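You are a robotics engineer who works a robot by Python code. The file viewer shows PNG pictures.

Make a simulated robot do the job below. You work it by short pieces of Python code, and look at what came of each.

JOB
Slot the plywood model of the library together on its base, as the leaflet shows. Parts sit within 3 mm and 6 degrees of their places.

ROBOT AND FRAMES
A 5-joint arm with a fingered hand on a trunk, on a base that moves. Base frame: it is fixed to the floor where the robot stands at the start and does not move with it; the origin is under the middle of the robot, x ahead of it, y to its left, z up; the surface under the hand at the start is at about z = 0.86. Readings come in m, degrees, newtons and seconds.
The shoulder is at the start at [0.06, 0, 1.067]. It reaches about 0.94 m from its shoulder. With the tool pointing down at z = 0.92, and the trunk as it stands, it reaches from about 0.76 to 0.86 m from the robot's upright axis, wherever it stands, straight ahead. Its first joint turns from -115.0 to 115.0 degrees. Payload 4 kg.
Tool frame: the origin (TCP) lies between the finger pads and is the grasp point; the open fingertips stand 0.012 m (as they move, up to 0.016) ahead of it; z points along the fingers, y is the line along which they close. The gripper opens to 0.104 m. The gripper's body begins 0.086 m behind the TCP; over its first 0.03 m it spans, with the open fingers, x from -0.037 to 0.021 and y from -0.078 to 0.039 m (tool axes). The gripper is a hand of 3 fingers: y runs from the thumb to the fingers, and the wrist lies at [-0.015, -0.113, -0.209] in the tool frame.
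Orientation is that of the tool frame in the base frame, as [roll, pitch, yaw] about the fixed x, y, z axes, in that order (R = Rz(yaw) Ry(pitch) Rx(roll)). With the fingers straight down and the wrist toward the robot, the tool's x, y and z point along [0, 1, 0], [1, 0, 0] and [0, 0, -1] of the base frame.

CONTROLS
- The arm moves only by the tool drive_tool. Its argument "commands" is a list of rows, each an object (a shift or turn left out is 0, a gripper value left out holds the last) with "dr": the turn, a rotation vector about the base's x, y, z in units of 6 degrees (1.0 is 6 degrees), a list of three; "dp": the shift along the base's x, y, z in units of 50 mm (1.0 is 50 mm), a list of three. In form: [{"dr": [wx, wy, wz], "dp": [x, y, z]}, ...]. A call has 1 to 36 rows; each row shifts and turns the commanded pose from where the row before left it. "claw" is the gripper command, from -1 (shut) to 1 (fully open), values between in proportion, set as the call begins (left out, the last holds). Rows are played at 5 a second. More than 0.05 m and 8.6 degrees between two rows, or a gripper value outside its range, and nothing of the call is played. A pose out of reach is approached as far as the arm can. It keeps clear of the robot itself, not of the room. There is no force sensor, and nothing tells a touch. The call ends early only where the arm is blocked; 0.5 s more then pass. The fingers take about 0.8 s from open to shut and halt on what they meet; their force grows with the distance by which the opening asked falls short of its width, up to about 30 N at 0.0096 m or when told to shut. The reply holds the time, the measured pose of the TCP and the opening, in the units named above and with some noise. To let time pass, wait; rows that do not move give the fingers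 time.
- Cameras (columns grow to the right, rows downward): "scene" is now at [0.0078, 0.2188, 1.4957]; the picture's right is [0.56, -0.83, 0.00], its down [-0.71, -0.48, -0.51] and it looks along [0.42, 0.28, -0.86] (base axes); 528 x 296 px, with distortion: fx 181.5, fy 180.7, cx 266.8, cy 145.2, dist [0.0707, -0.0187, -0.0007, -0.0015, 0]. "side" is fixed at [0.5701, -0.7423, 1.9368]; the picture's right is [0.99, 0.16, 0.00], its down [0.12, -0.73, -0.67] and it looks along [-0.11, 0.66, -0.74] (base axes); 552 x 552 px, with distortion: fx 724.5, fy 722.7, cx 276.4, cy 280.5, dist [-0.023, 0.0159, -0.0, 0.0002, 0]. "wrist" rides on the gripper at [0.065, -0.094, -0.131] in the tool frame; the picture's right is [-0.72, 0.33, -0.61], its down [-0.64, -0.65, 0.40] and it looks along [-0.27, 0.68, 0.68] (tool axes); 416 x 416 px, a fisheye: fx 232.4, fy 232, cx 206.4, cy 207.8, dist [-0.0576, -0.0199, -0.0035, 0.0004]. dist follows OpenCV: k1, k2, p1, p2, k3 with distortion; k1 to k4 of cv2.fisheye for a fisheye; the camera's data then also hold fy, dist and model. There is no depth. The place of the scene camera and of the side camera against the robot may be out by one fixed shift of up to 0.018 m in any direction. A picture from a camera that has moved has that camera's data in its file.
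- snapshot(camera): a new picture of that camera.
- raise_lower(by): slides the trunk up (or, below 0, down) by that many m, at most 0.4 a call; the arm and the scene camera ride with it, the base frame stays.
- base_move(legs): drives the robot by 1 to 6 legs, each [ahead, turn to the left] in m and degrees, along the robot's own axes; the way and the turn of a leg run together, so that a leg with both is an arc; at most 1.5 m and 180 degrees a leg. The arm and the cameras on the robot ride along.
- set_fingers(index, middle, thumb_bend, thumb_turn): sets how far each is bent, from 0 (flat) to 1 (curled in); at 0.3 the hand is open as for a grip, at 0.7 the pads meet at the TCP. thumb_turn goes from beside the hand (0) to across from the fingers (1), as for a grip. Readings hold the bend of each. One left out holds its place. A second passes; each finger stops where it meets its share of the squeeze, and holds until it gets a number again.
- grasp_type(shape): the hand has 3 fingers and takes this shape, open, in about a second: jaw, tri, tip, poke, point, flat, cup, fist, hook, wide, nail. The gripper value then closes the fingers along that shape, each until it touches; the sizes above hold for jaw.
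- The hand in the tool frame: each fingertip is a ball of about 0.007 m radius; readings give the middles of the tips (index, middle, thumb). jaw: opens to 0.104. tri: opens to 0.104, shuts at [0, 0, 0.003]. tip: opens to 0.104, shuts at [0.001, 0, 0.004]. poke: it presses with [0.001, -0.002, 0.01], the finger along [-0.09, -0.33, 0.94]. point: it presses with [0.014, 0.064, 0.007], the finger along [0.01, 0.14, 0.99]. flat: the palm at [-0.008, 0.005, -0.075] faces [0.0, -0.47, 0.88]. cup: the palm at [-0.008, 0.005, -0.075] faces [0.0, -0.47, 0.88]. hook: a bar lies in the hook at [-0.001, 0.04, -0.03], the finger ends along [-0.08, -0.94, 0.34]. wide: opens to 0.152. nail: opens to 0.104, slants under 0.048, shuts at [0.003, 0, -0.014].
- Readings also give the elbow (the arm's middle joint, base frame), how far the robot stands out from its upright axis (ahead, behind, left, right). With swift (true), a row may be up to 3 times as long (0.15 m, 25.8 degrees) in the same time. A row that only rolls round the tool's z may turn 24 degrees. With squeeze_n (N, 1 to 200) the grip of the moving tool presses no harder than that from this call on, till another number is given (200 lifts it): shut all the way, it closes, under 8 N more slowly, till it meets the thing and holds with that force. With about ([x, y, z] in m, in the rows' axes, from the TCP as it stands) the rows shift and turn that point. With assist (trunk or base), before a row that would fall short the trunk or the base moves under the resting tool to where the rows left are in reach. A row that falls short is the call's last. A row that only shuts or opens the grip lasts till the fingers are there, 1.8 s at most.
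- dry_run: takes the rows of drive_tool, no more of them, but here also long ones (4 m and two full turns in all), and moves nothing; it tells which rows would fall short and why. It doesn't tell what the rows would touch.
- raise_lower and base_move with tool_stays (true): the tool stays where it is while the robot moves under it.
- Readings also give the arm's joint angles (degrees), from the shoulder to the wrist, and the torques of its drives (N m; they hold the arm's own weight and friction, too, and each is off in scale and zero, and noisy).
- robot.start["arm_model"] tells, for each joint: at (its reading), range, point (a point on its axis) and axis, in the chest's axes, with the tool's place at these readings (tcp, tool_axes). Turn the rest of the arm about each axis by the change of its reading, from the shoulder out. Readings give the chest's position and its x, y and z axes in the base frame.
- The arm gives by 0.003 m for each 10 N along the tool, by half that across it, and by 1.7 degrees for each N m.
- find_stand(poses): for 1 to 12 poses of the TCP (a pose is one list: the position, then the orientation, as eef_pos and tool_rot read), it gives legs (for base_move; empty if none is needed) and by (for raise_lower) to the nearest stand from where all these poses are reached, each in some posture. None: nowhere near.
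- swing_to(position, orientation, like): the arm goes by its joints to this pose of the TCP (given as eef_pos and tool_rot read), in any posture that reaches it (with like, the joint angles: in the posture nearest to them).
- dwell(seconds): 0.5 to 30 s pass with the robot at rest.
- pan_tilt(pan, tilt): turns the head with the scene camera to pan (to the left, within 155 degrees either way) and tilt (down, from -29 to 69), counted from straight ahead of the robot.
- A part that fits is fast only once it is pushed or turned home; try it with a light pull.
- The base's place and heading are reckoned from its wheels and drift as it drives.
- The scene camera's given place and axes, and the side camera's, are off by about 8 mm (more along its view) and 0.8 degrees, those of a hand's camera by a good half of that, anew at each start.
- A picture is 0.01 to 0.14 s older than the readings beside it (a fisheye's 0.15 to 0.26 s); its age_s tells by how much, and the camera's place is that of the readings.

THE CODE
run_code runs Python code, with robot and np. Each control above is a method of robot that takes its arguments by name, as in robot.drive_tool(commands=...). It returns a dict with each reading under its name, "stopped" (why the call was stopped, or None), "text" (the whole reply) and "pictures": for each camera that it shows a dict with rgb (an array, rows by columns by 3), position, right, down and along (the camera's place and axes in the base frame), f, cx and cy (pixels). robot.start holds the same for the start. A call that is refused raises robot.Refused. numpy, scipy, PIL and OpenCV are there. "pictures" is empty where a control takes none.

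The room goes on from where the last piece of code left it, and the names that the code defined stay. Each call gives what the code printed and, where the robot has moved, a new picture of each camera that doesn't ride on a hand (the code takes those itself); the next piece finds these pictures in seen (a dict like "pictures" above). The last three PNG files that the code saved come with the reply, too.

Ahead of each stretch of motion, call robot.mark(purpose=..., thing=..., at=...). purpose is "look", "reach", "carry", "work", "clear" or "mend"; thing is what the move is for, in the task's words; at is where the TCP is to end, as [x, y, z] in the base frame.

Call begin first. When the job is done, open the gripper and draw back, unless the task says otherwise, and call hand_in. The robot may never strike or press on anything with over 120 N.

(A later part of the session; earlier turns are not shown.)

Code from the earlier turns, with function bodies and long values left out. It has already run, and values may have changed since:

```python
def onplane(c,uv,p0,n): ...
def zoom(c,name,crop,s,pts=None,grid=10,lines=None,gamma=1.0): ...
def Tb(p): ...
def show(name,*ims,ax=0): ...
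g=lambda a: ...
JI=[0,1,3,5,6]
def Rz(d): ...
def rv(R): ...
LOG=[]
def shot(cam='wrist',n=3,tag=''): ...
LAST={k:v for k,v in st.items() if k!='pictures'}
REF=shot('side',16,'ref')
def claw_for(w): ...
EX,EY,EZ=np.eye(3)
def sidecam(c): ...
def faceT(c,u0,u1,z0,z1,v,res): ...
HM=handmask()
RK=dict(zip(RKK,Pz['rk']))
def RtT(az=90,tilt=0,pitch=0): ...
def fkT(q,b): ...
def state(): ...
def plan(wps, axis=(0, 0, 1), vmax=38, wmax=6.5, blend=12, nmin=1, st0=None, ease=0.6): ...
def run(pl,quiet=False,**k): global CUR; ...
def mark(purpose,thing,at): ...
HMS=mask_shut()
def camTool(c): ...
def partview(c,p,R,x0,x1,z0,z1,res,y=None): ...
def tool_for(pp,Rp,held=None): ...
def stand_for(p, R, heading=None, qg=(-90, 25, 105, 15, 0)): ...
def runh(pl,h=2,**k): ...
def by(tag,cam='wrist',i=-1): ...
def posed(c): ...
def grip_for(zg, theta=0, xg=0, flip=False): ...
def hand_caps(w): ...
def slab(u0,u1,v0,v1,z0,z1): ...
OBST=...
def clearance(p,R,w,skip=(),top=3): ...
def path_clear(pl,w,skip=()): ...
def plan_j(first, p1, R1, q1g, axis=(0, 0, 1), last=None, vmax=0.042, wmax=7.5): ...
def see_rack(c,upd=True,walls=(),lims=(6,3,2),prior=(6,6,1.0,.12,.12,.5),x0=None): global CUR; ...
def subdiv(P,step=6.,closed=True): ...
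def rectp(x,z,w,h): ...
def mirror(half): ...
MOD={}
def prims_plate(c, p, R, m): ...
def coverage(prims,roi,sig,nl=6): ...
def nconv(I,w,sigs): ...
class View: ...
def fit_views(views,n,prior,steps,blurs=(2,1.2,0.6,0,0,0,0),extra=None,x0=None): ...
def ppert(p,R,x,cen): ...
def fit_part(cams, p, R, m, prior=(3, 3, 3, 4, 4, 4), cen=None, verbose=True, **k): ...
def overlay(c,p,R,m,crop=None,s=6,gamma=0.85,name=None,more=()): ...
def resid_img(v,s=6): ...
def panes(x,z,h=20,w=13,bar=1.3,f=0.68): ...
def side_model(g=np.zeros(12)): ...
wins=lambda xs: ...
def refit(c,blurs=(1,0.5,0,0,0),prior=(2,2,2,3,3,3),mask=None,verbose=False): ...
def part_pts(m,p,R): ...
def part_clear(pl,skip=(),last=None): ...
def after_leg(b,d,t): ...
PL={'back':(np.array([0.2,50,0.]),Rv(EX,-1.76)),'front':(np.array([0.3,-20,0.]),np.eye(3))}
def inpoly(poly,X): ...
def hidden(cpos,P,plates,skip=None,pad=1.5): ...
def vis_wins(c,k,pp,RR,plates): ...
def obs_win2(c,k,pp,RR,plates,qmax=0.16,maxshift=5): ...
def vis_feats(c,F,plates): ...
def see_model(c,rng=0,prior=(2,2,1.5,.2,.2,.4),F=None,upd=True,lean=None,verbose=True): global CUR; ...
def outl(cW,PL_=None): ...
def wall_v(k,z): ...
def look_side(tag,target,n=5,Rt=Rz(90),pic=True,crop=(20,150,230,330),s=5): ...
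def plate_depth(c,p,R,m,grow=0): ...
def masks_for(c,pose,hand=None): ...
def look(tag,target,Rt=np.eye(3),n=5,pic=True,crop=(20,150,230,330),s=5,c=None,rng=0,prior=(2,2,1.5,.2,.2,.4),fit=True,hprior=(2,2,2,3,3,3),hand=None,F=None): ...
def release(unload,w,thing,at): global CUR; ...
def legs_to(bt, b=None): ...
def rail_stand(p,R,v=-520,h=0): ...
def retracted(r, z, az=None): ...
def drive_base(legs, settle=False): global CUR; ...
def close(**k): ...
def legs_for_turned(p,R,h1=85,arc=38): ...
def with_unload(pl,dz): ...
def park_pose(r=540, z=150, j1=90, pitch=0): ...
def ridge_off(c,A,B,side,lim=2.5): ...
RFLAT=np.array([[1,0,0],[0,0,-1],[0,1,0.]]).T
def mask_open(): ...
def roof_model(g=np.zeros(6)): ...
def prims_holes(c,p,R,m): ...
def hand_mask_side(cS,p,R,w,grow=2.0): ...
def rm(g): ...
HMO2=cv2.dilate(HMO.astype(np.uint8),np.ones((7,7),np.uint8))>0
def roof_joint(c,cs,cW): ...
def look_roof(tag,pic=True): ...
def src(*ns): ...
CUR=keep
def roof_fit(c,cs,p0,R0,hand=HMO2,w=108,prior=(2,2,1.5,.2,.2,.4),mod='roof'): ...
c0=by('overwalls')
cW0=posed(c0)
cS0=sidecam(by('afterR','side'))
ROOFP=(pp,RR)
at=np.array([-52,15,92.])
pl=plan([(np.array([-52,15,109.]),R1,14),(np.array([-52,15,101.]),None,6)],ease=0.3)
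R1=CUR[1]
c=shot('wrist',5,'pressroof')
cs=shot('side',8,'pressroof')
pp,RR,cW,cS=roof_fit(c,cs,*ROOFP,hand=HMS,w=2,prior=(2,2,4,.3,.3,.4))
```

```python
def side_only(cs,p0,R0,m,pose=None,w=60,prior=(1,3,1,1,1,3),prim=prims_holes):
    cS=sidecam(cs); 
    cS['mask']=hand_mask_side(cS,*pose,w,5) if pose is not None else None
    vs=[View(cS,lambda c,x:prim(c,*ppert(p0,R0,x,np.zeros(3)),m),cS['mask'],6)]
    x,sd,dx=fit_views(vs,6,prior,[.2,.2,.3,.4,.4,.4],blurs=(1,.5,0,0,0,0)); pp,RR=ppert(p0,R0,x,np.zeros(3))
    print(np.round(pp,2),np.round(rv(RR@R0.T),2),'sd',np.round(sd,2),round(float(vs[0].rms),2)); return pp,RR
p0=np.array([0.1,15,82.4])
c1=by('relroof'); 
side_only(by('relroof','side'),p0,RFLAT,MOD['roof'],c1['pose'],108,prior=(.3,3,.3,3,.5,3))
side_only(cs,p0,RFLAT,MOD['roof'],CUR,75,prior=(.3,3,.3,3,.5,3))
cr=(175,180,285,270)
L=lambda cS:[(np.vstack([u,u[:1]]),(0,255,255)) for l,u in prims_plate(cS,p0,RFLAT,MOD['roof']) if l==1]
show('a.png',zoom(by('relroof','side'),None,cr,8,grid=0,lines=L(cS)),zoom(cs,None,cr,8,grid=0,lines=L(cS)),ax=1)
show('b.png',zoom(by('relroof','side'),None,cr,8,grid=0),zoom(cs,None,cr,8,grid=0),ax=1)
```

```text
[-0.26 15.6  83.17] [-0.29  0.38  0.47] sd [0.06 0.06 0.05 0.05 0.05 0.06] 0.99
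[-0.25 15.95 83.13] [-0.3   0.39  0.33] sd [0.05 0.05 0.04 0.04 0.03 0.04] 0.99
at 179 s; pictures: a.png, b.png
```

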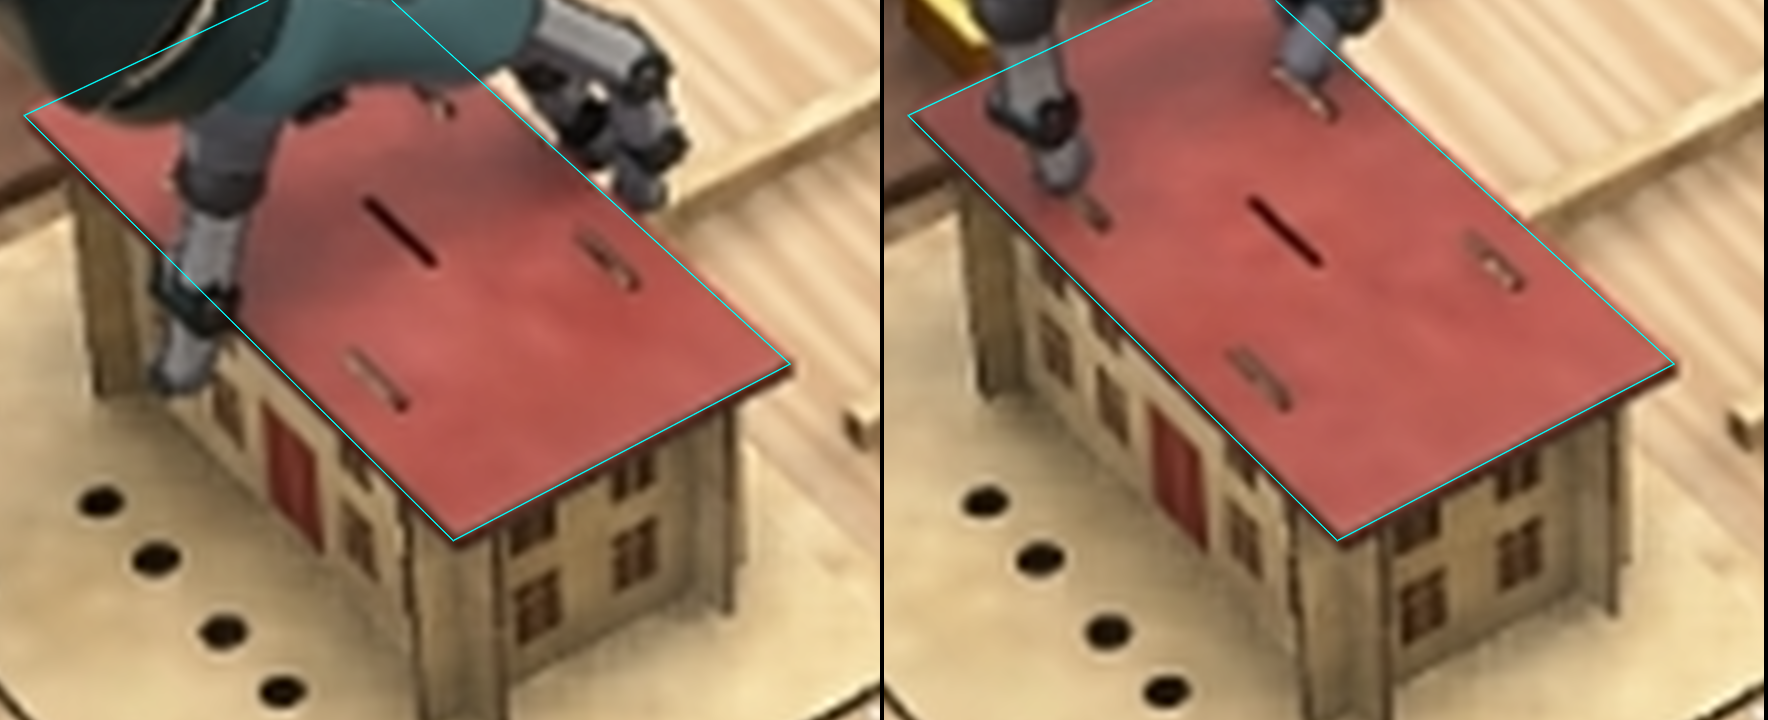

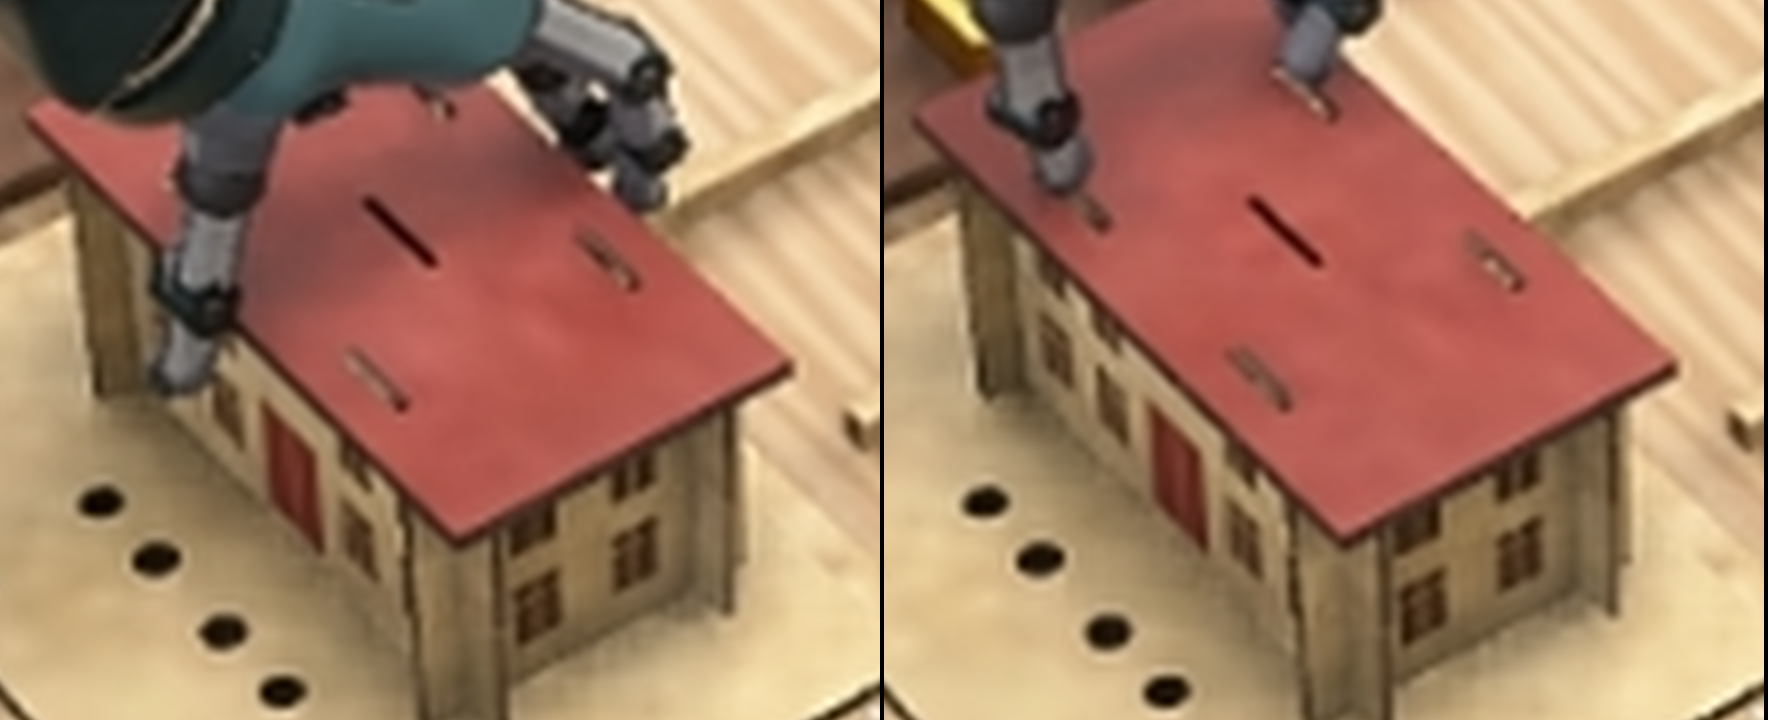

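```python
for r in LOG[-6:]:
    print(r['time'],np.round(Tb(r['eef_pos'])*1000,1),r['opening'],r['fingertips'],[r['joint torques'][i] for i in JI]); 
print(LOG[-3]['text']); print(LOG[-2]['text'])
show('a.png',zoom(c,None,(90,130,260,300),6,grid=0),zoom(cs,None,(180,160,250,230),12,grid=0),ax=1)
```

```text
172.8 [-3.4 14.6 82.4] 0.0927 [[0.0062, 0.0556, 0.0024], [-0.0107, 0.0544, 0.0039], [0.0001, -0.056, 0.0013]] [-0.49, -9.09, -3.11, 0.11, -0.01]
173.3 [-3.8 15.6 82.4] 0.0927 [[0.0062, 0.0556, 0.0024], [-0.0107, 0.0544, 0.0039], [0.0001, -0.056, 0.0013]] [-0.82, -13.78, -5.02, -0.23, 0.11]
174.5 [-3.  14.8 81. ] 0.1087 [[0.0061, 0.0621, 0.0014], [-0.0108, 0.0659, 0.0026], [-0.0015, -0.0611, 0.0015]] [-0.12, -16.04, -7.38, -0.62, 0.06]
175.5 [ -2.6  16.1 107.6] 0.1084 [[0.0057, 0.0616, 0.003], [-0.0108, 0.0659, 0.0026], [-0.0015, -0.0611, 0.0015]] [0.25, -15.12, -7.81, -0.57, 0.06]
177.2 [-51.9  16.2 101.7] 0.0675 [[0.0057, 0.0561, 0.0041], [-0.0112, 0.0357, 0.004], [0.0008, -0.0342, 0.0042]] [-0.6, -14.35, -6.63, -0.19, 0.06]
178.5 [-51.8  16.2 100.9] 0.0668 [[0.0058, 0.0486, 0.0065], [-0.011, 0.0349, 0.004], [-0.0002, -0.0345, 0.0034]] [-0.26, -2.42, 2.07, 1.07, -0.15]
time: 175.5
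eef_pos: [0.3256, 0.2915, 0.9756]
tool_rot: [177.4, -3.1, 130.0]
opening: 0.1084
shape: fingers
bend: [0.28, 0.27, 0.27, 0.98]
fingertips: [[0.0057, 0.0616, 0.003], [-0.0108, 0.0659, 0.0026], [-0.0015, -0.0611, 0.0015]]
joint angles: [-89.9, 12.3, 0.0, 120.1, 0.0, 7.7, 4.8]
joint torques: [0.25, -15.12, -0.34, -7.81, -0.11, -0.57, 0.06]
elbow: [0.0381, -0.0086, 1.3918]
joints allow a turn about the tool's z of: [0.0, 0.0]
trunk travel left (down, up): [-0.58, 0.41]
robot x, y, heading: [-0.0847, -0.04, -46.5]
stands out: [0.286, 0.286, 0.598, 0.326]
chest position: [-0.0801, -0.0377, 1.0667]
chest axes: [[0.6921, -0.7218, 0.0], [0.7218, 0.6921, -0.0001], [0.0001, 0.0001, 1.0]]
head pan, tilt: [60.0, 58.0]
time: 177.2
eef_pos: [0.2912, 0.3267, 0.9697]
tool_rot: [179.8, -0.1, 139.2]
opening: 0.0675
shape: jaw
bend: [0.32, 0.48, 0.48, 1.0]
fingertips: [[0.0057, 0.0561, 0.0041], [-0.0112, 0.0357, 0.004], [0.0008, -0.0342, 0.0042]]
joint angles: [-95.7, 14.2, 0.0, 117.3, 0.0, 11.3, 0.3]
joint torques: [-0.6, -14.35, -0.1, -6.63, -0.12, -0.19, 0.06]
elbow: [0.0358, 0.0099, 1.3825]
joints allow a turn about the tool's z of: [0.0, 0.0]
trunk travel left (down, up): [-0.58, 0.41]
robot x, y, heading: [-0.0847, -0.04, -46.5]
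stands out: [0.286, 0.286, 0.59, 0.326]
chest position: [-0.0802, -0.0378, 1.0667]
chest axes: [[0.6921, -0.7218, 0.0], [0.7218, 0.6921, 0.0], [0.0, 0.0, 1.0]]
head pan, tilt: [60.0, 58.0]
at 179 s; pictures: a.png
```

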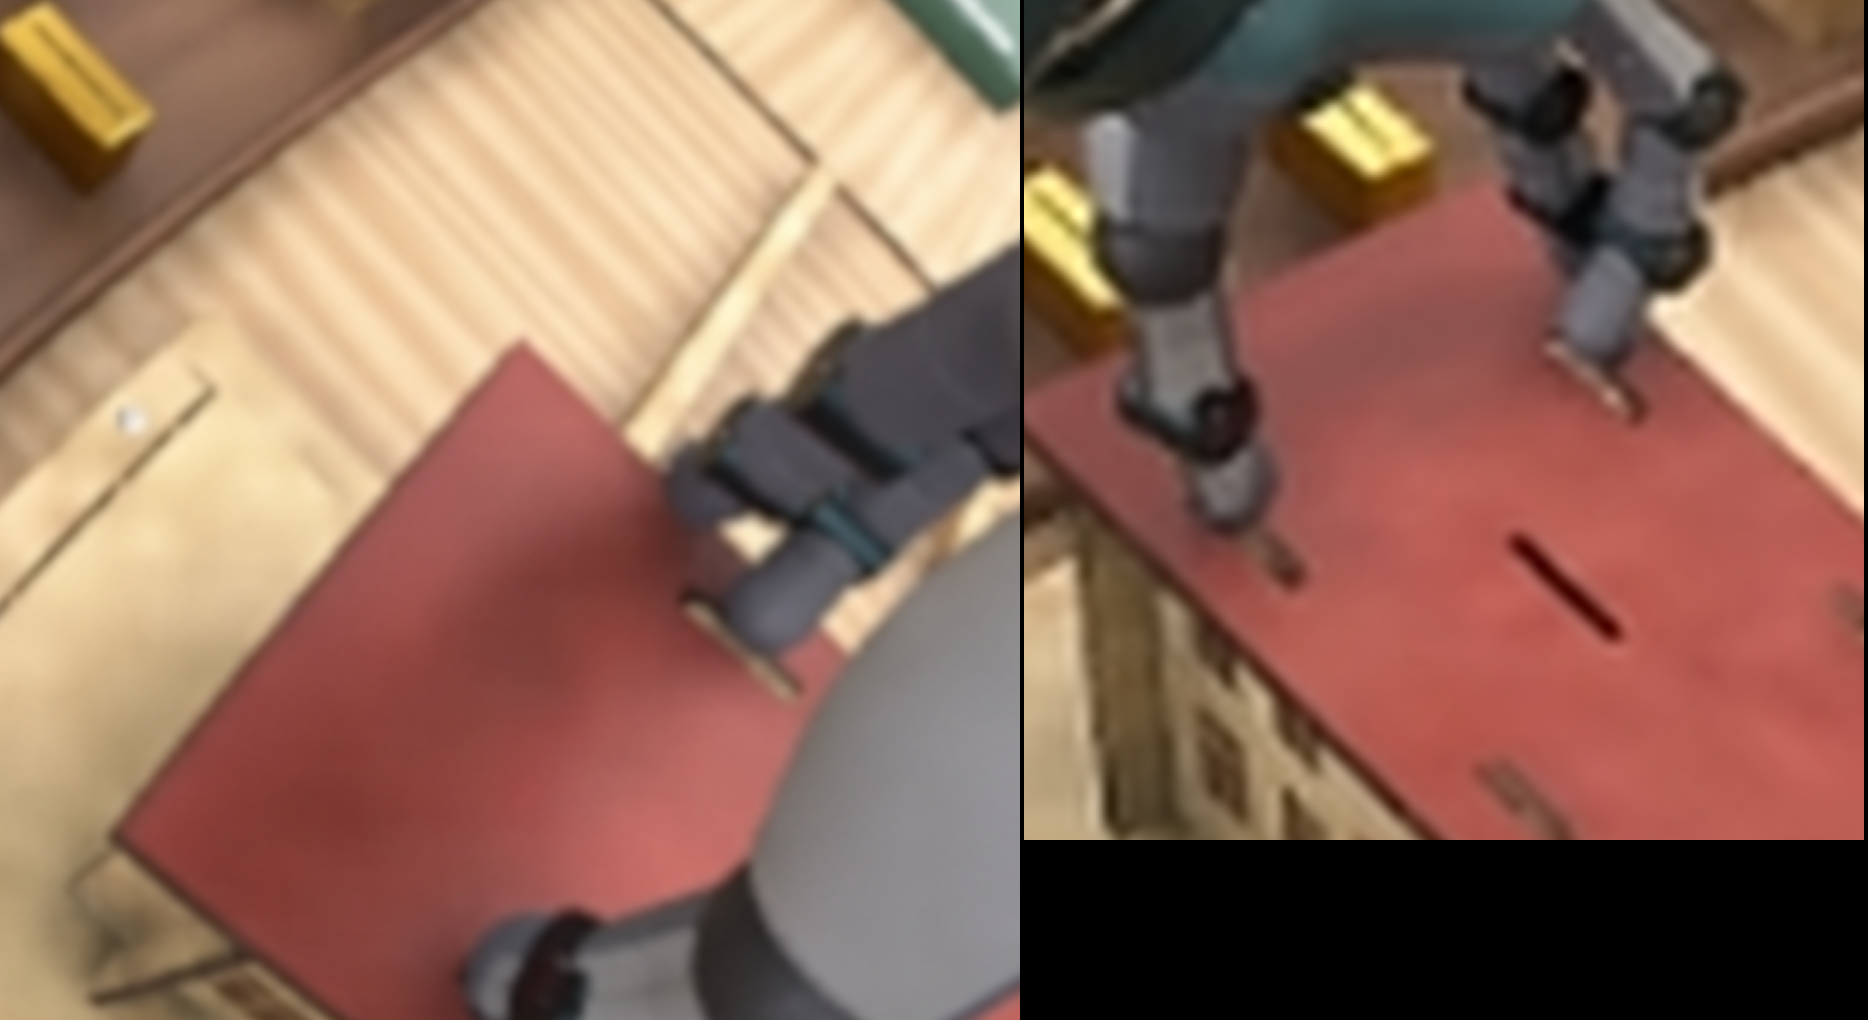

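```python
cS=sidecam(REF) if 'position' not in REF or True else REF
cs_now=sidecam(by('pressroof','side'))
ims=[faceT(cs_now,300,480,-15,65,33.7,0.125)]
for t in ('overback','liftback','overfront','liftfront','overside1','liftside1','overside2','liftside2'):
    c=by(t); 
    if 'pose' in c:
        print(t,np.round(c['pose'][0]),np.round(posed(c)['position']))
show('a.png',*ims)
print(RK)
```

```text
overback [501.  29. 149.] [436. -66. 283.]
liftback [497.  50. 176.] [432. -45. 310.]
overfront [274.  63. 131.] [208. -38. 260.]
liftfront [286. -20. 178.] [ 217. -120.  307.]
overside1 [240.  37. 119.] [108. -68. 174.]
overside2 [555.  42. 122.] [423. -63. 176.]
{'z': np.float64(5.360812681516343), 'v0': np.float64(-55.01303153717842), 'pitch': np.float64(45.120047609366544), 'uL': np.float64(169.91464828730636), 'uR': np.float64(609.1133299735887), 'vF': np.float64(-74.69546683153435), 'vB': np.float64(99.81601372970435), 'yaw': np.float64(-0.02085891885659415)}
at 179 s; pictures: a.png
```

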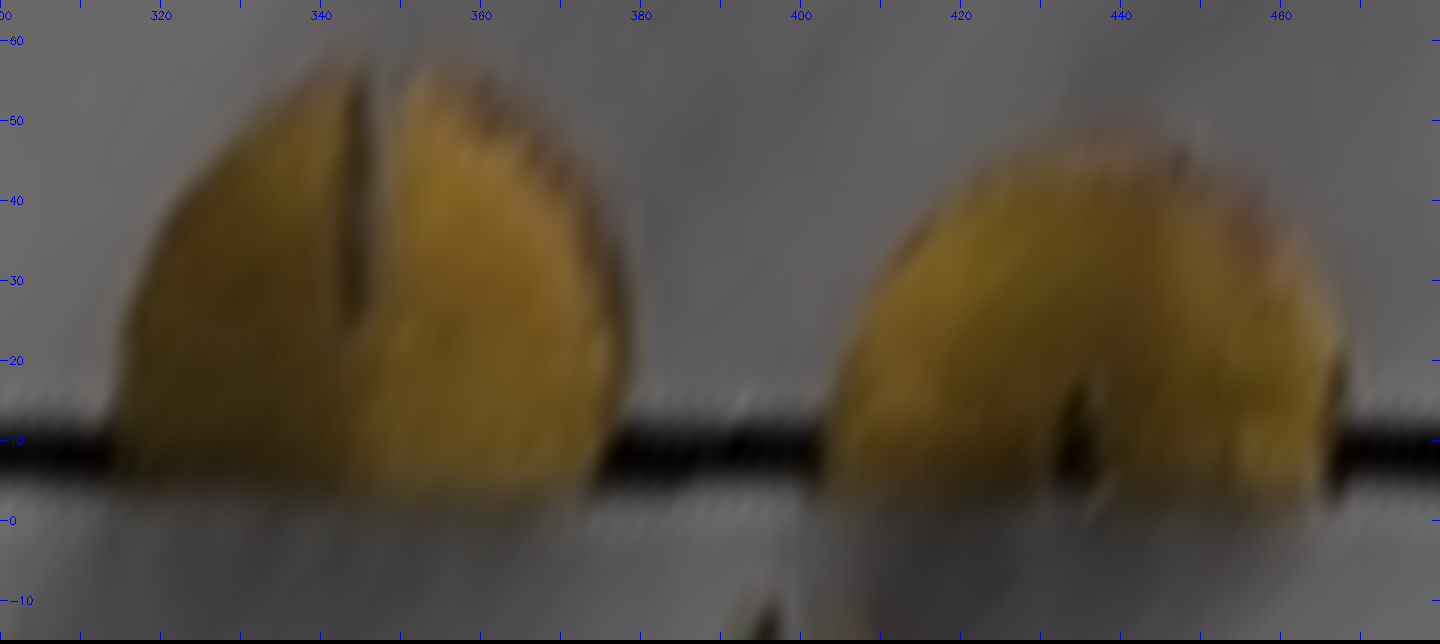

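```python
ims=[]
for t in ('overback','overfront','overside2'):
    ims.append(g(faceT(posed(by(t)),300,480,-5,65,33.7,0.16)))
show('a.png',*ims)
cS=sidecam(shot('side',12,'leaf'))
show('b.png',zoom(cS,None,(320,135,552,415),5,grid=0))
```

```text
at 179 s; pictures: a.png, b.png
```

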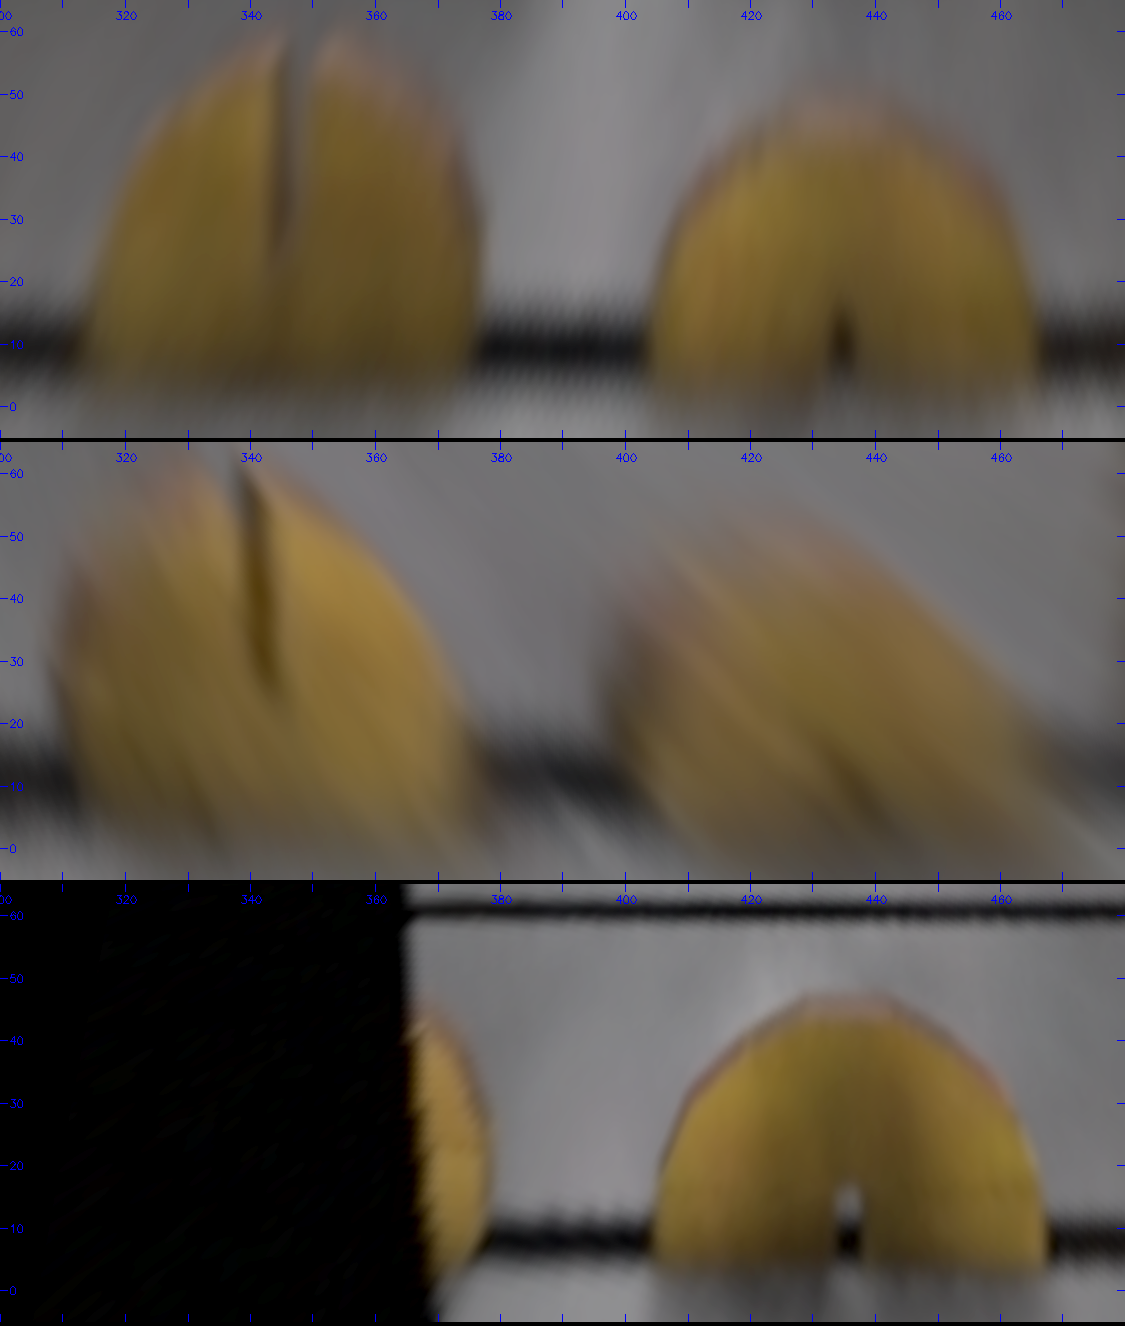

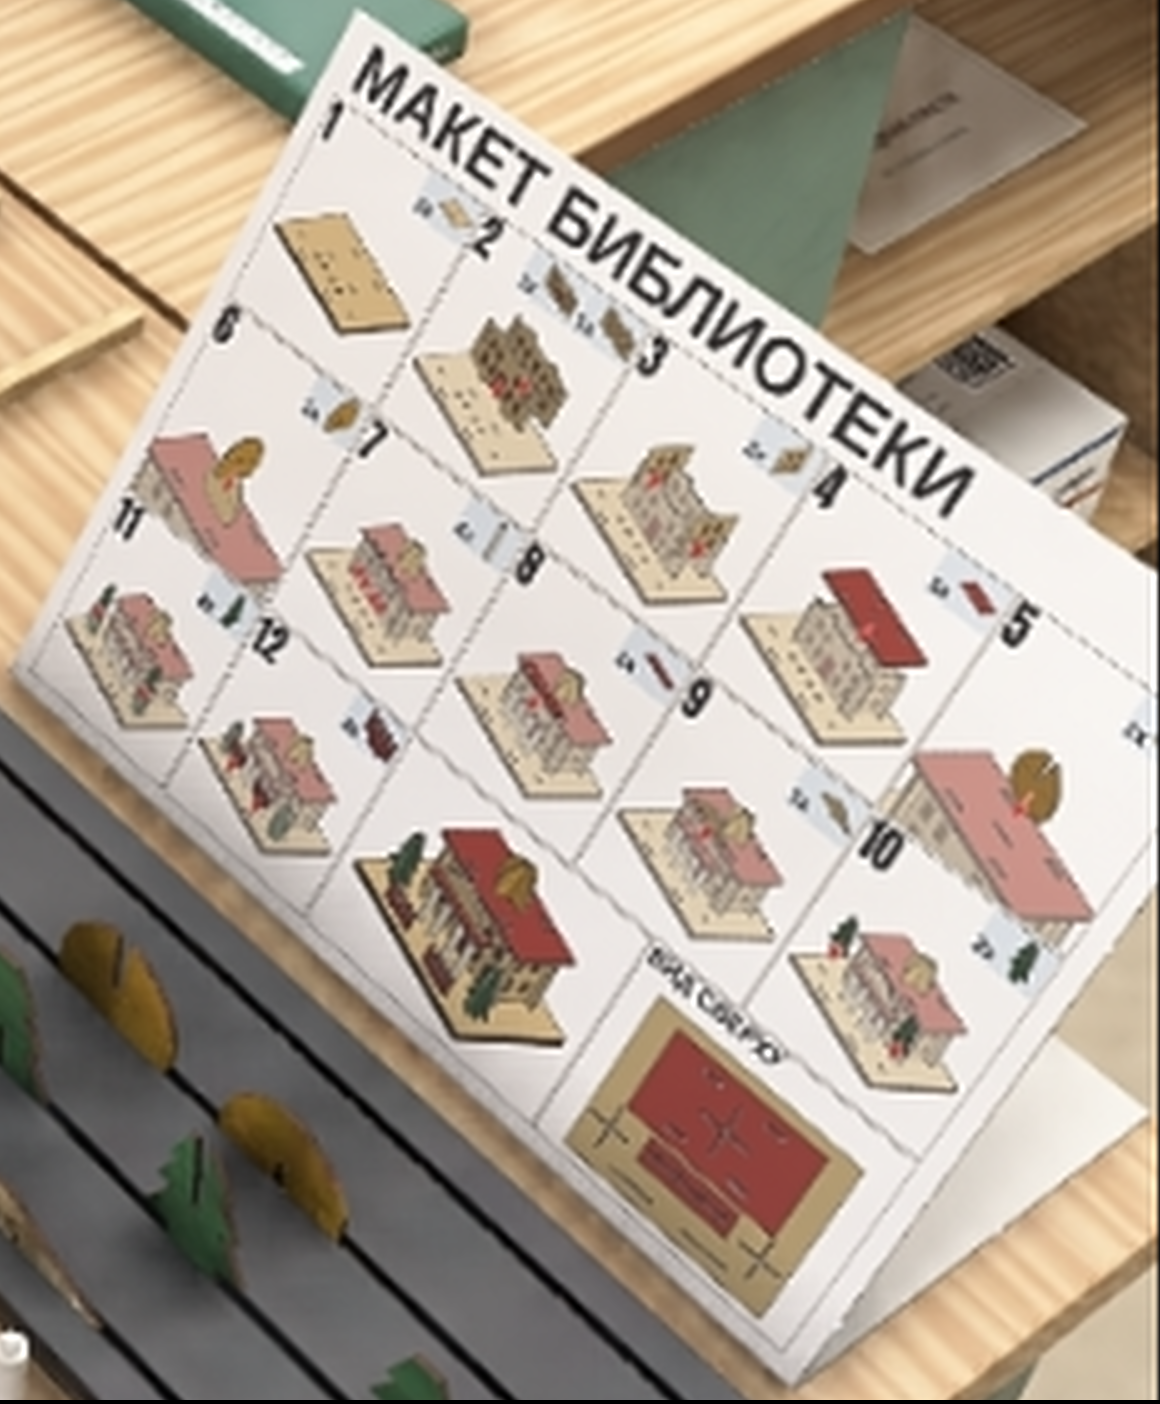

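```python
def circ_half(R,zc,a0,a1,n): return [(R*np.cos(a),zc+R*np.sin(a)) for a in np.radians(np.linspace(a0,a1,n))]
arc=circ_half(30.3,21.8,0,75,6)
MOD['domeA']=dict(poly=mirror([(14,-8),(15,-7),(15,0),(30.3,0)]+arc+[(3.5,52),(1.65,48),(1.65,26)]),t=2.8)
MOD['domeB']=dict(poly=mirror([(1.65,26),(1.65,4),(3.5,0),(30.3,0)]+arc+[(0,52)]),t=2.8)
PDA=np.array([345,35.2,-0.5]); G=grip_for(36,0,-5); pg,Rg=tool_for(PDA,np.eye(3),G); print(pg,rv(Rg@RtT().T))
d,qg,left,b1=stand_for(pg,Rg); print(d,qg,left,b1)
mark('clear','roof',[-35,15,150])
p1,R1=park_pose(r=535,z=150,j1=-qg[0],pitch=0); R1=R1@RtT().T@Rz(90-(state()[1][2]-qg[0])).T.T@Rz(0)@RtT() if False else R1
q,b=state(); pT,RT_=fkT(qg,b); pT[2]=150; print(pT)
pl=with_unload(plan([(CUR[0]+[0,0,20],None,20),(pT,RT_,25)]),9)
runh(pl,1,claw=claw_for(0.022),squeeze_n=200); print(LAST['fingertips'])
c=shot('wrist',6,'roofdone'); cs=shot('side',10,'roofdone')
PL['roof']=(np.array([0.1,15,82.6]),RFLAT)
pp,RR,cW,cS=roof_fit(c,cs,*PL['roof'],hand=HM,w=22)
side_only(cs,*PL['roof'],MOD['roof'],CUR,22,prior=(.3,3,.3,3,.5,3))
show('a.png',overlay(cW,pp,RR,MOD['roof'],s=4.5),overlay(cS,pp,RR,MOD['roof'],s=7),ax=1)
```

```text
[339.01726211  35.71781546  39.05754036] [ 5.   0.  -1.5]
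331.76375799373164 [-8.92319588e+01  2.33363974e+01  1.19290384e+02 -4.61475656e+00
  1.01774583e-01] -0.00817291492492393 [ 280.62218939 -508.68023224   -0.65997162  199.83325652]
[  7.27551307  39.5392108  150.        ]
aim [  7.3  39.5 150. ] left 0.00 rows 7
t 180.4 eef [  5.9  37.7 149.7] [175.2, 0.2, 133.4] open 0.0254 q [-89.4, 11.2, 114.3, 12.7, -0.3] tq [0.25, -15.55, -7.92, -0.68, 0.02] base [-0.0847, -0.04, -46.5] chestz 1.0667
[[0.0064, 0.02, 0.0037], [-0.0107, 0.0176, 0.004], [0.0, -0.0183, 0.0033]]
seen [  6.09  37.58 149.35] corr [ 0.31  0.    0.51 -0.02  0.07 -0.1 ] sd [0.45 0.49 0.44] ['hiL', 'hoL', 'treeL', 'fenceL', 'hiR', 'hoR', 'treeR', 'fenceR'] {'back': (0, 1.0), 'front': (0, 0.08), 'sideL': (0, 0.11), 'sideR': (0, -0.56)} rms 0.31
roof [ 0.1  15.42 83.59] [-0.12  0.36  0.27] [1.14, 0.96]
 slots (under side) FL FR BL BR [[0.3, 0.2, -6.5], [0.2, 0.6, -7.0], [-0.1, 0.2, -6.6], [-0.1, 0.6, -7.1]]
[-3.000e-02  1.561e+01  8.325e+01] [-0.27  0.3   0.31] sd [0.05 0.05 0.03 0.04 0.03 0.03] 0.93
at 180 s; pictures: scene, side, a.png
```

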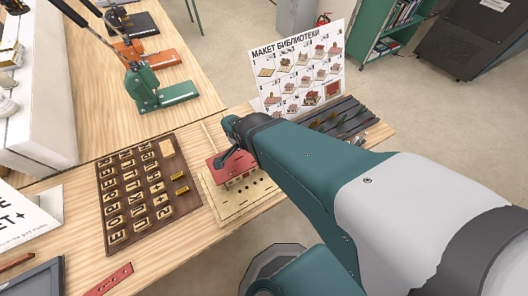

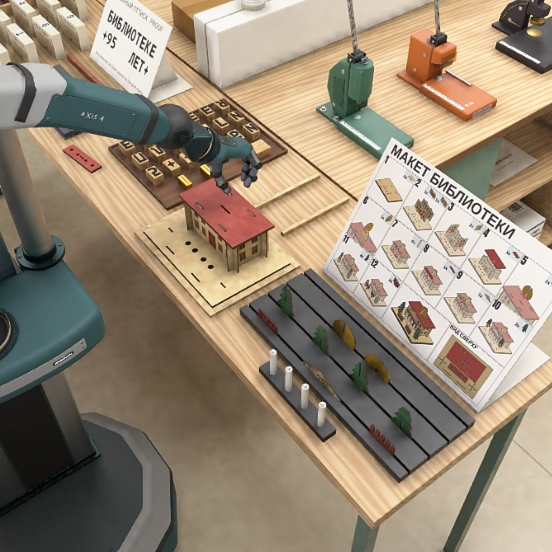

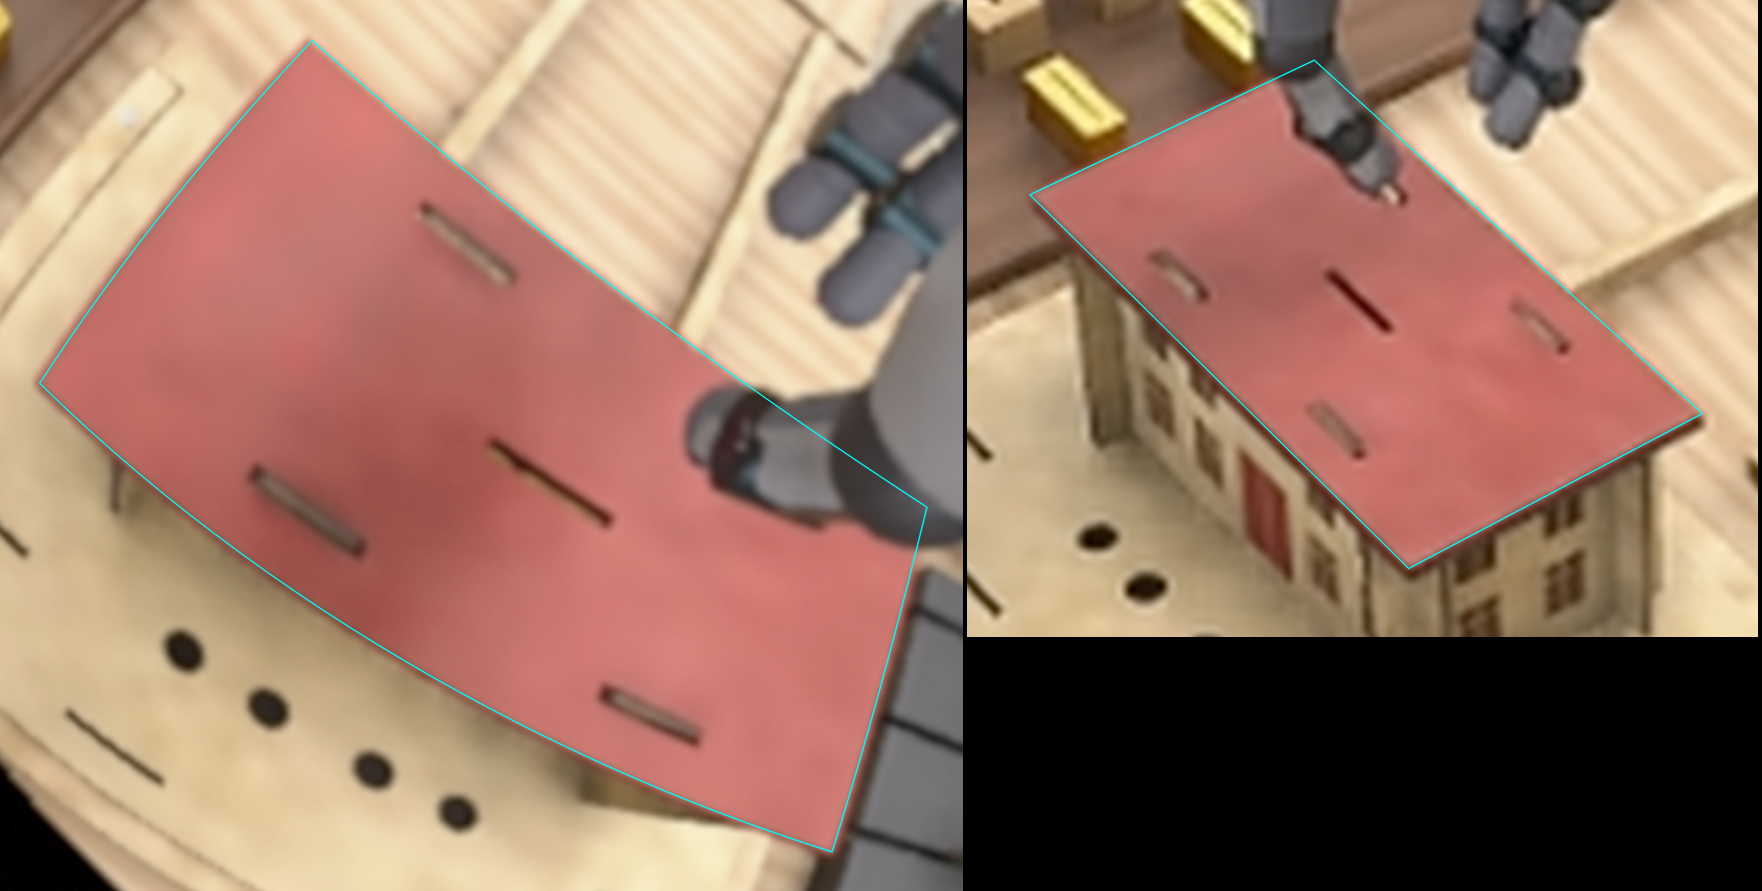

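```python
PL['roof']=(pp.copy(),RR.copy()); OBST['roof']=slab(-95.5,95.5,-35,65.5,80,88)
d,qg,left,b1=stand_for(pg,Rg); print(d)
mark('reach','dome half with the slot from the top',pg)
drive_base([[d/1000,0]])
pl=plan([(pg+[0,0,48],Rg)]); print(pl['left'],path_clear(pl,22)); runh(pl,1)
c=shot('wrist',6,'overdomeA'); cs=shot('side',6,'overdomeA'); c['mask']=HM
cW=see_rack(c)
show('a.png',zoom(c,None,(0,0,416,416),2,grid=0),g(partview(cW,PDA,np.eye(3),-45,45,-10,65,0.1)),ax=1)
```

```text
331.3896470386295
by legs [337.5  33.7 149.4] by wheels [339.6  33.4 149.1] heading diff -0.08
0.0786185042093075 [(22.9, 'treeB1', 0), (35.1, 'treeB1', 0)]
aim [339.   35.7  87.1] left 0.08 rows 4
t 183.7 eef [338.2  35.   88.2] [175.2, 0.2, 133.3] open 0.0213 q [-89.4, 17.5, 117.4, 3.3, -0.2] tq [-0.5, -17.92, -7.05, -0.68, 0.11] base [0.1516, -0.2773, -46.3] chestz 1.0658
seen [339.4  37.5  90.1] turn [ 4.63 -0.22 -1.28] corr [ 0.77  2.31  1.92 -0.16  0.01 -0.13] sd [0.4 0.2 0.3] [('g0', 44), ('g1', 58), ('g2', 65), ('g3', 71), ('B', 72), ('R0', 5), ('L1', 9), ('R1', 3), ('L2', 8), ('R2', 5)] []
at 184 s; pictures: scene, side, a.png
```

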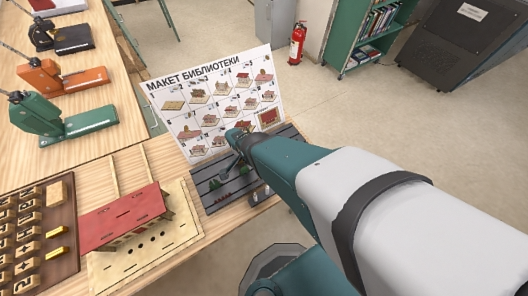

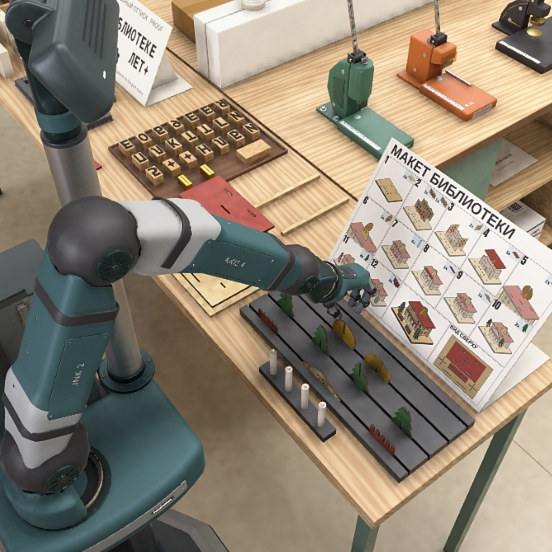

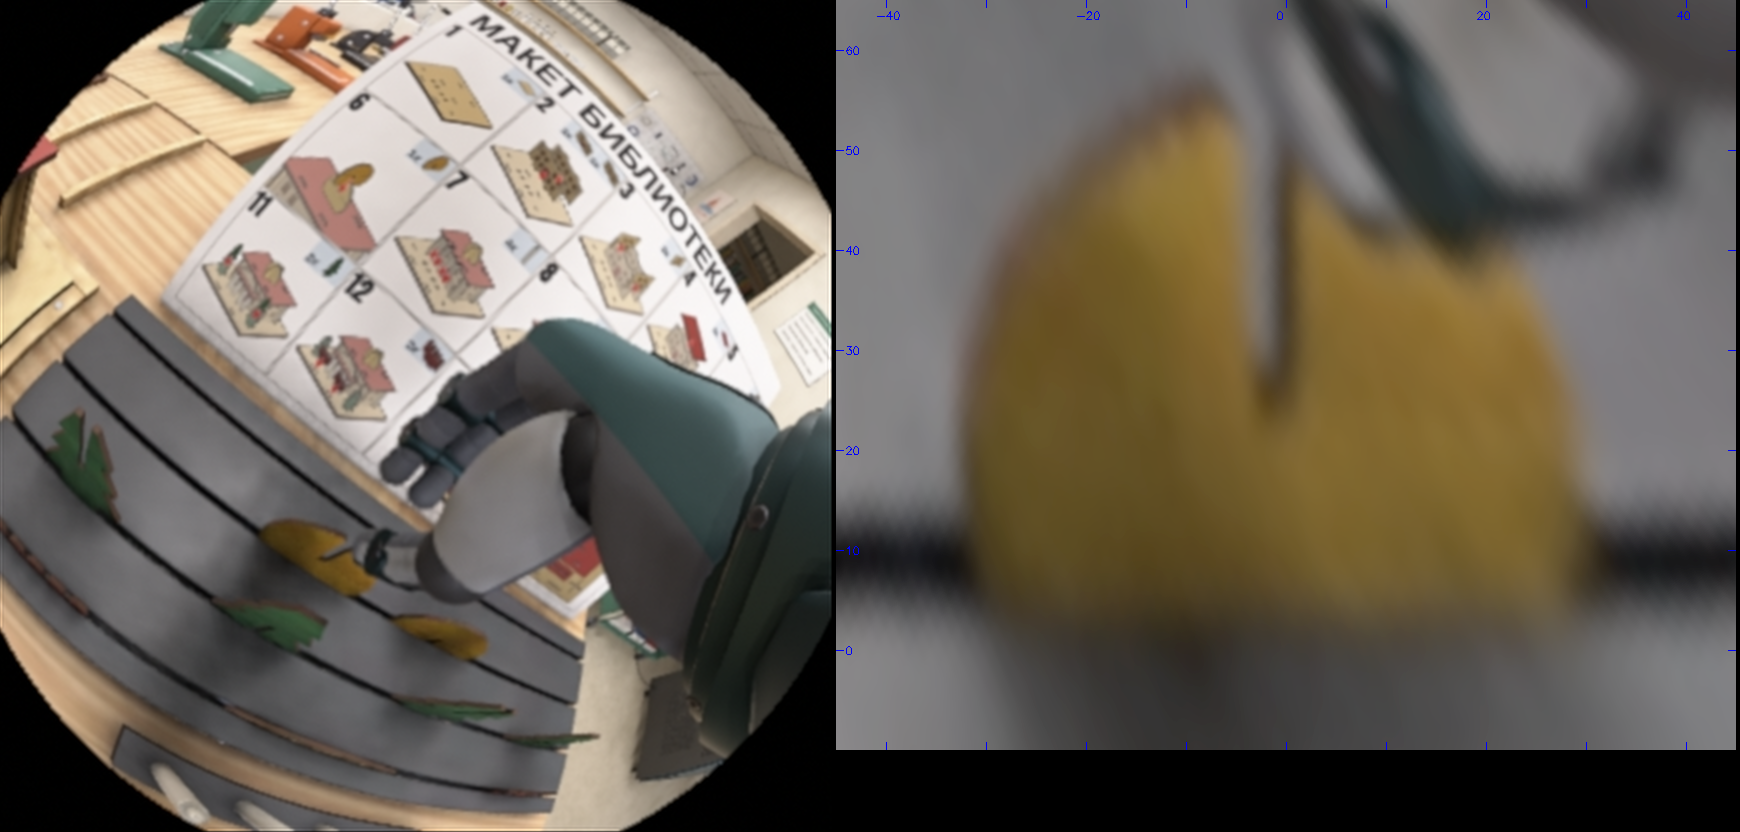

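```python
def rackmask(c,p,zt=7.0):
    H,W_=c['rgb'].shape[:2]; uv=np.stack(np.meshgrid(np.arange(W_),np.arange(H)),-1).reshape(-1,2)
    X=onplane(c,uv,p-[0,1.5,0],EY); return (X[:,2]<zt).reshape(H,W_)
def rack_cam(c,p,hand=None,pose=None,w=22):
    if c['cam']=='side': d=sidecam(c); m=rackmask(d,p); m=m|hand_mask_side(d,*pose,w,4) if pose is not None else m
    else: d=posed(c); m=rackmask(d,p)|(HM if hand is None else hand)
    d['mask']=m; d['up']=EZ; return d
def fit_rack(cams,p,kind,prior=(4,.7,.4,4,1,1),pic=True,R=np.eye(3),wts=None):
    m=MOD[kind]; cen=np.array([0,0,3-p[2]])
    views=[View(c,lambda c,x:prims_plate(c,*ppert(p,R,x,cen),m),c['mask'],(3 if c['model']!='fisheye' else 1)) for c in cams]
    x,sd,dx=fit_views(views,6,prior,[.2,.2,.3,.4,.4,.4],blurs=(2,1.2,.6,0,0,0)); pp,RR=ppert(p,R,x,cen)
    print(kind,np.round(pp,2),'turn',np.round(rv(RR),2),'sd',np.round(sd,2),[round(float(v.rms),2) for v in views])
    if pic: show('a.png',*[overlay(c,pp,RR,m,s=7 if c['model']=='fisheye' else 10,gamma=0.7) for c in cams],ax=1)
    return pp,RR
c=by('overdomeA')
cams=[rack_cam(c,PDA),rack_cam(by('overback'),PDA,HM),rack_cam(by('overfront'),PDA,HM),rack_cam(by('roofdone','side'),PDA)]
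pA,RA=fit_rack(cams,PDA,'domeA')
pA1,RA1=fit_rack(cams[:1],pA,'domeA',prior=(4,.3,.2,.3,.3,.3),pic=False,R=RA)
```

```text
domeA [344.9   35.33  -2.27] turn [-1.21 -0.5   0.16] sd [0.18 0.15 0.19 0.26 0.33 0.21] [0.94, 0.68, 0.97, 0.99]
domeA [344.69  35.26  -2.23] turn [-1.33 -0.47  0.38] sd [0.22 0.21 0.19 0.24 0.28 0.25] [0.91]
at 184 s; pictures: a.png
```

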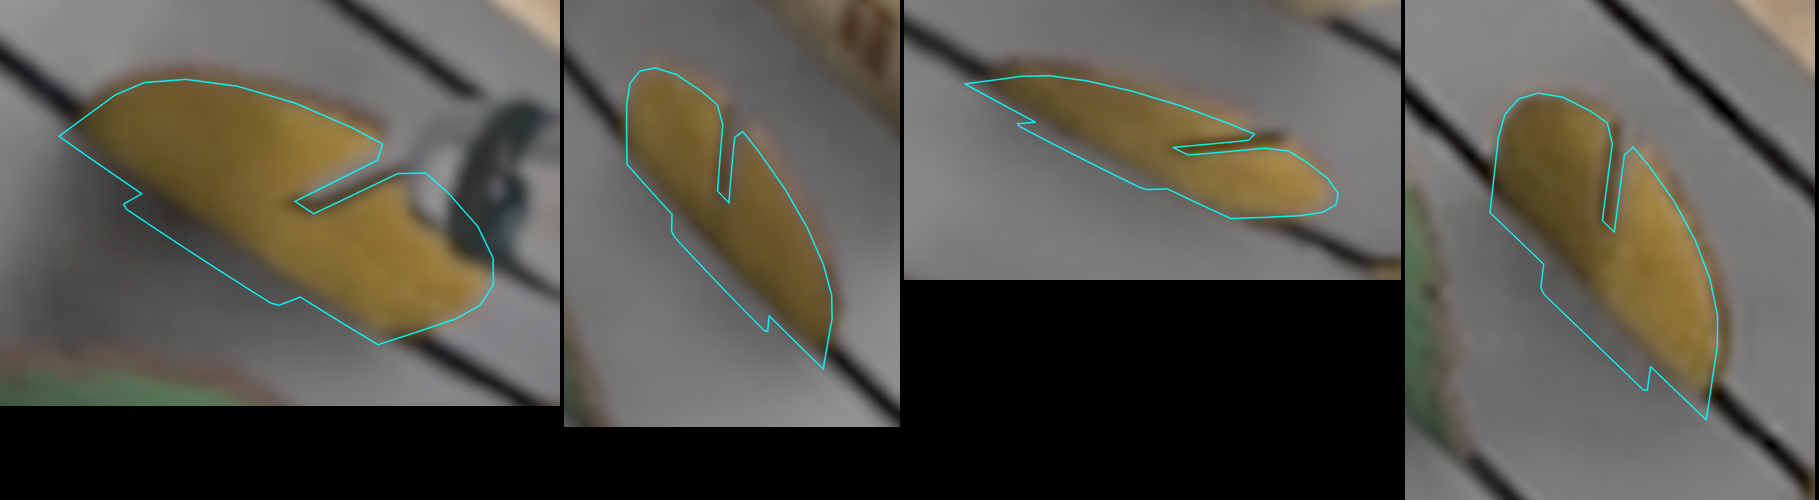

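```python
G=grip_for(37,0,-5); pg,Rg=tool_for([344.8,35.5,-2.2],np.eye(3),G)
mark('reach','dome half with the slot from the top',pg)
pl=plan([(pg+[0,0,30],Rg,20),(pg,Rg,14)]); print(pl['left'],path_clear(pl,22,skip=('domeA',))); run(pl)
close()
Rp=RA; HELD=dict(kind='domeA',p=CUR[1].T@(pA-CUR[0]),R=CUR[1].T@np.eye(3),box=(-31,31,-8,52))
OBST.pop('domeA')
mark('carry','dome half with the slot from the top',[0,15,124])
# up, and in to the reach it has over the roof
pl=plan([(CUR[0]+[0,0,25],None,12),(np.array([CUR[0][0],15.5,147]),None,30)]); print(part_clear(pl,skip=('rack',))); runh(pl,1)
c=shot('wrist',6,'liftdomeA'); cs=shot('side',6,'liftdomeA')
c2=camTool(c)
show('a.png',zoom(c,None,(110,170,250,330),5,grid=0),g(partview(c2,HELD['p'],HELD['R'],-45,45,-20,65,0.1)),ax=1)
```

```text
-0.022862455607158598 [(0.0, 'treeB1', 1), (2.2, 'treeB1', 1)]
aim [338.8  36.   38.4] left -0.02 rows 5
t 185.1 eef [339.2  35.8  35.7] [175.1, -0.3, 132.8] open 0.0213 q [-89.5, 23.4, 119.6, -5.0, 0.5] tq [-0.35, -18.53, -6.57, -0.68, 0.1] base [0.1516, -0.2773, -46.3] chestz 1.0658
grip 0.0 [[0.0061, 0.0038, 0.0034], [-0.0107, 0.0045, 0.0036], [-0.0002, -0.008, 0.0025]]
[(9.1, 'table'), (17.6, 'table')]
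aim [338.8  15.5 147. ] left -0.06 rows 8
t 188.3 eef [338.9  15.5 145.9] [174.7, -0.2, 132.7] open 0.0 q [-89.4, 8.5, 118.8, 10.4, 0.4] tq [-0.33, -14.48, -8.52, -0.55, 0.18] base [0.1516, -0.2773, -46.3] chestz 1.0658
at 188 s; pictures: scene, side, a.png
```

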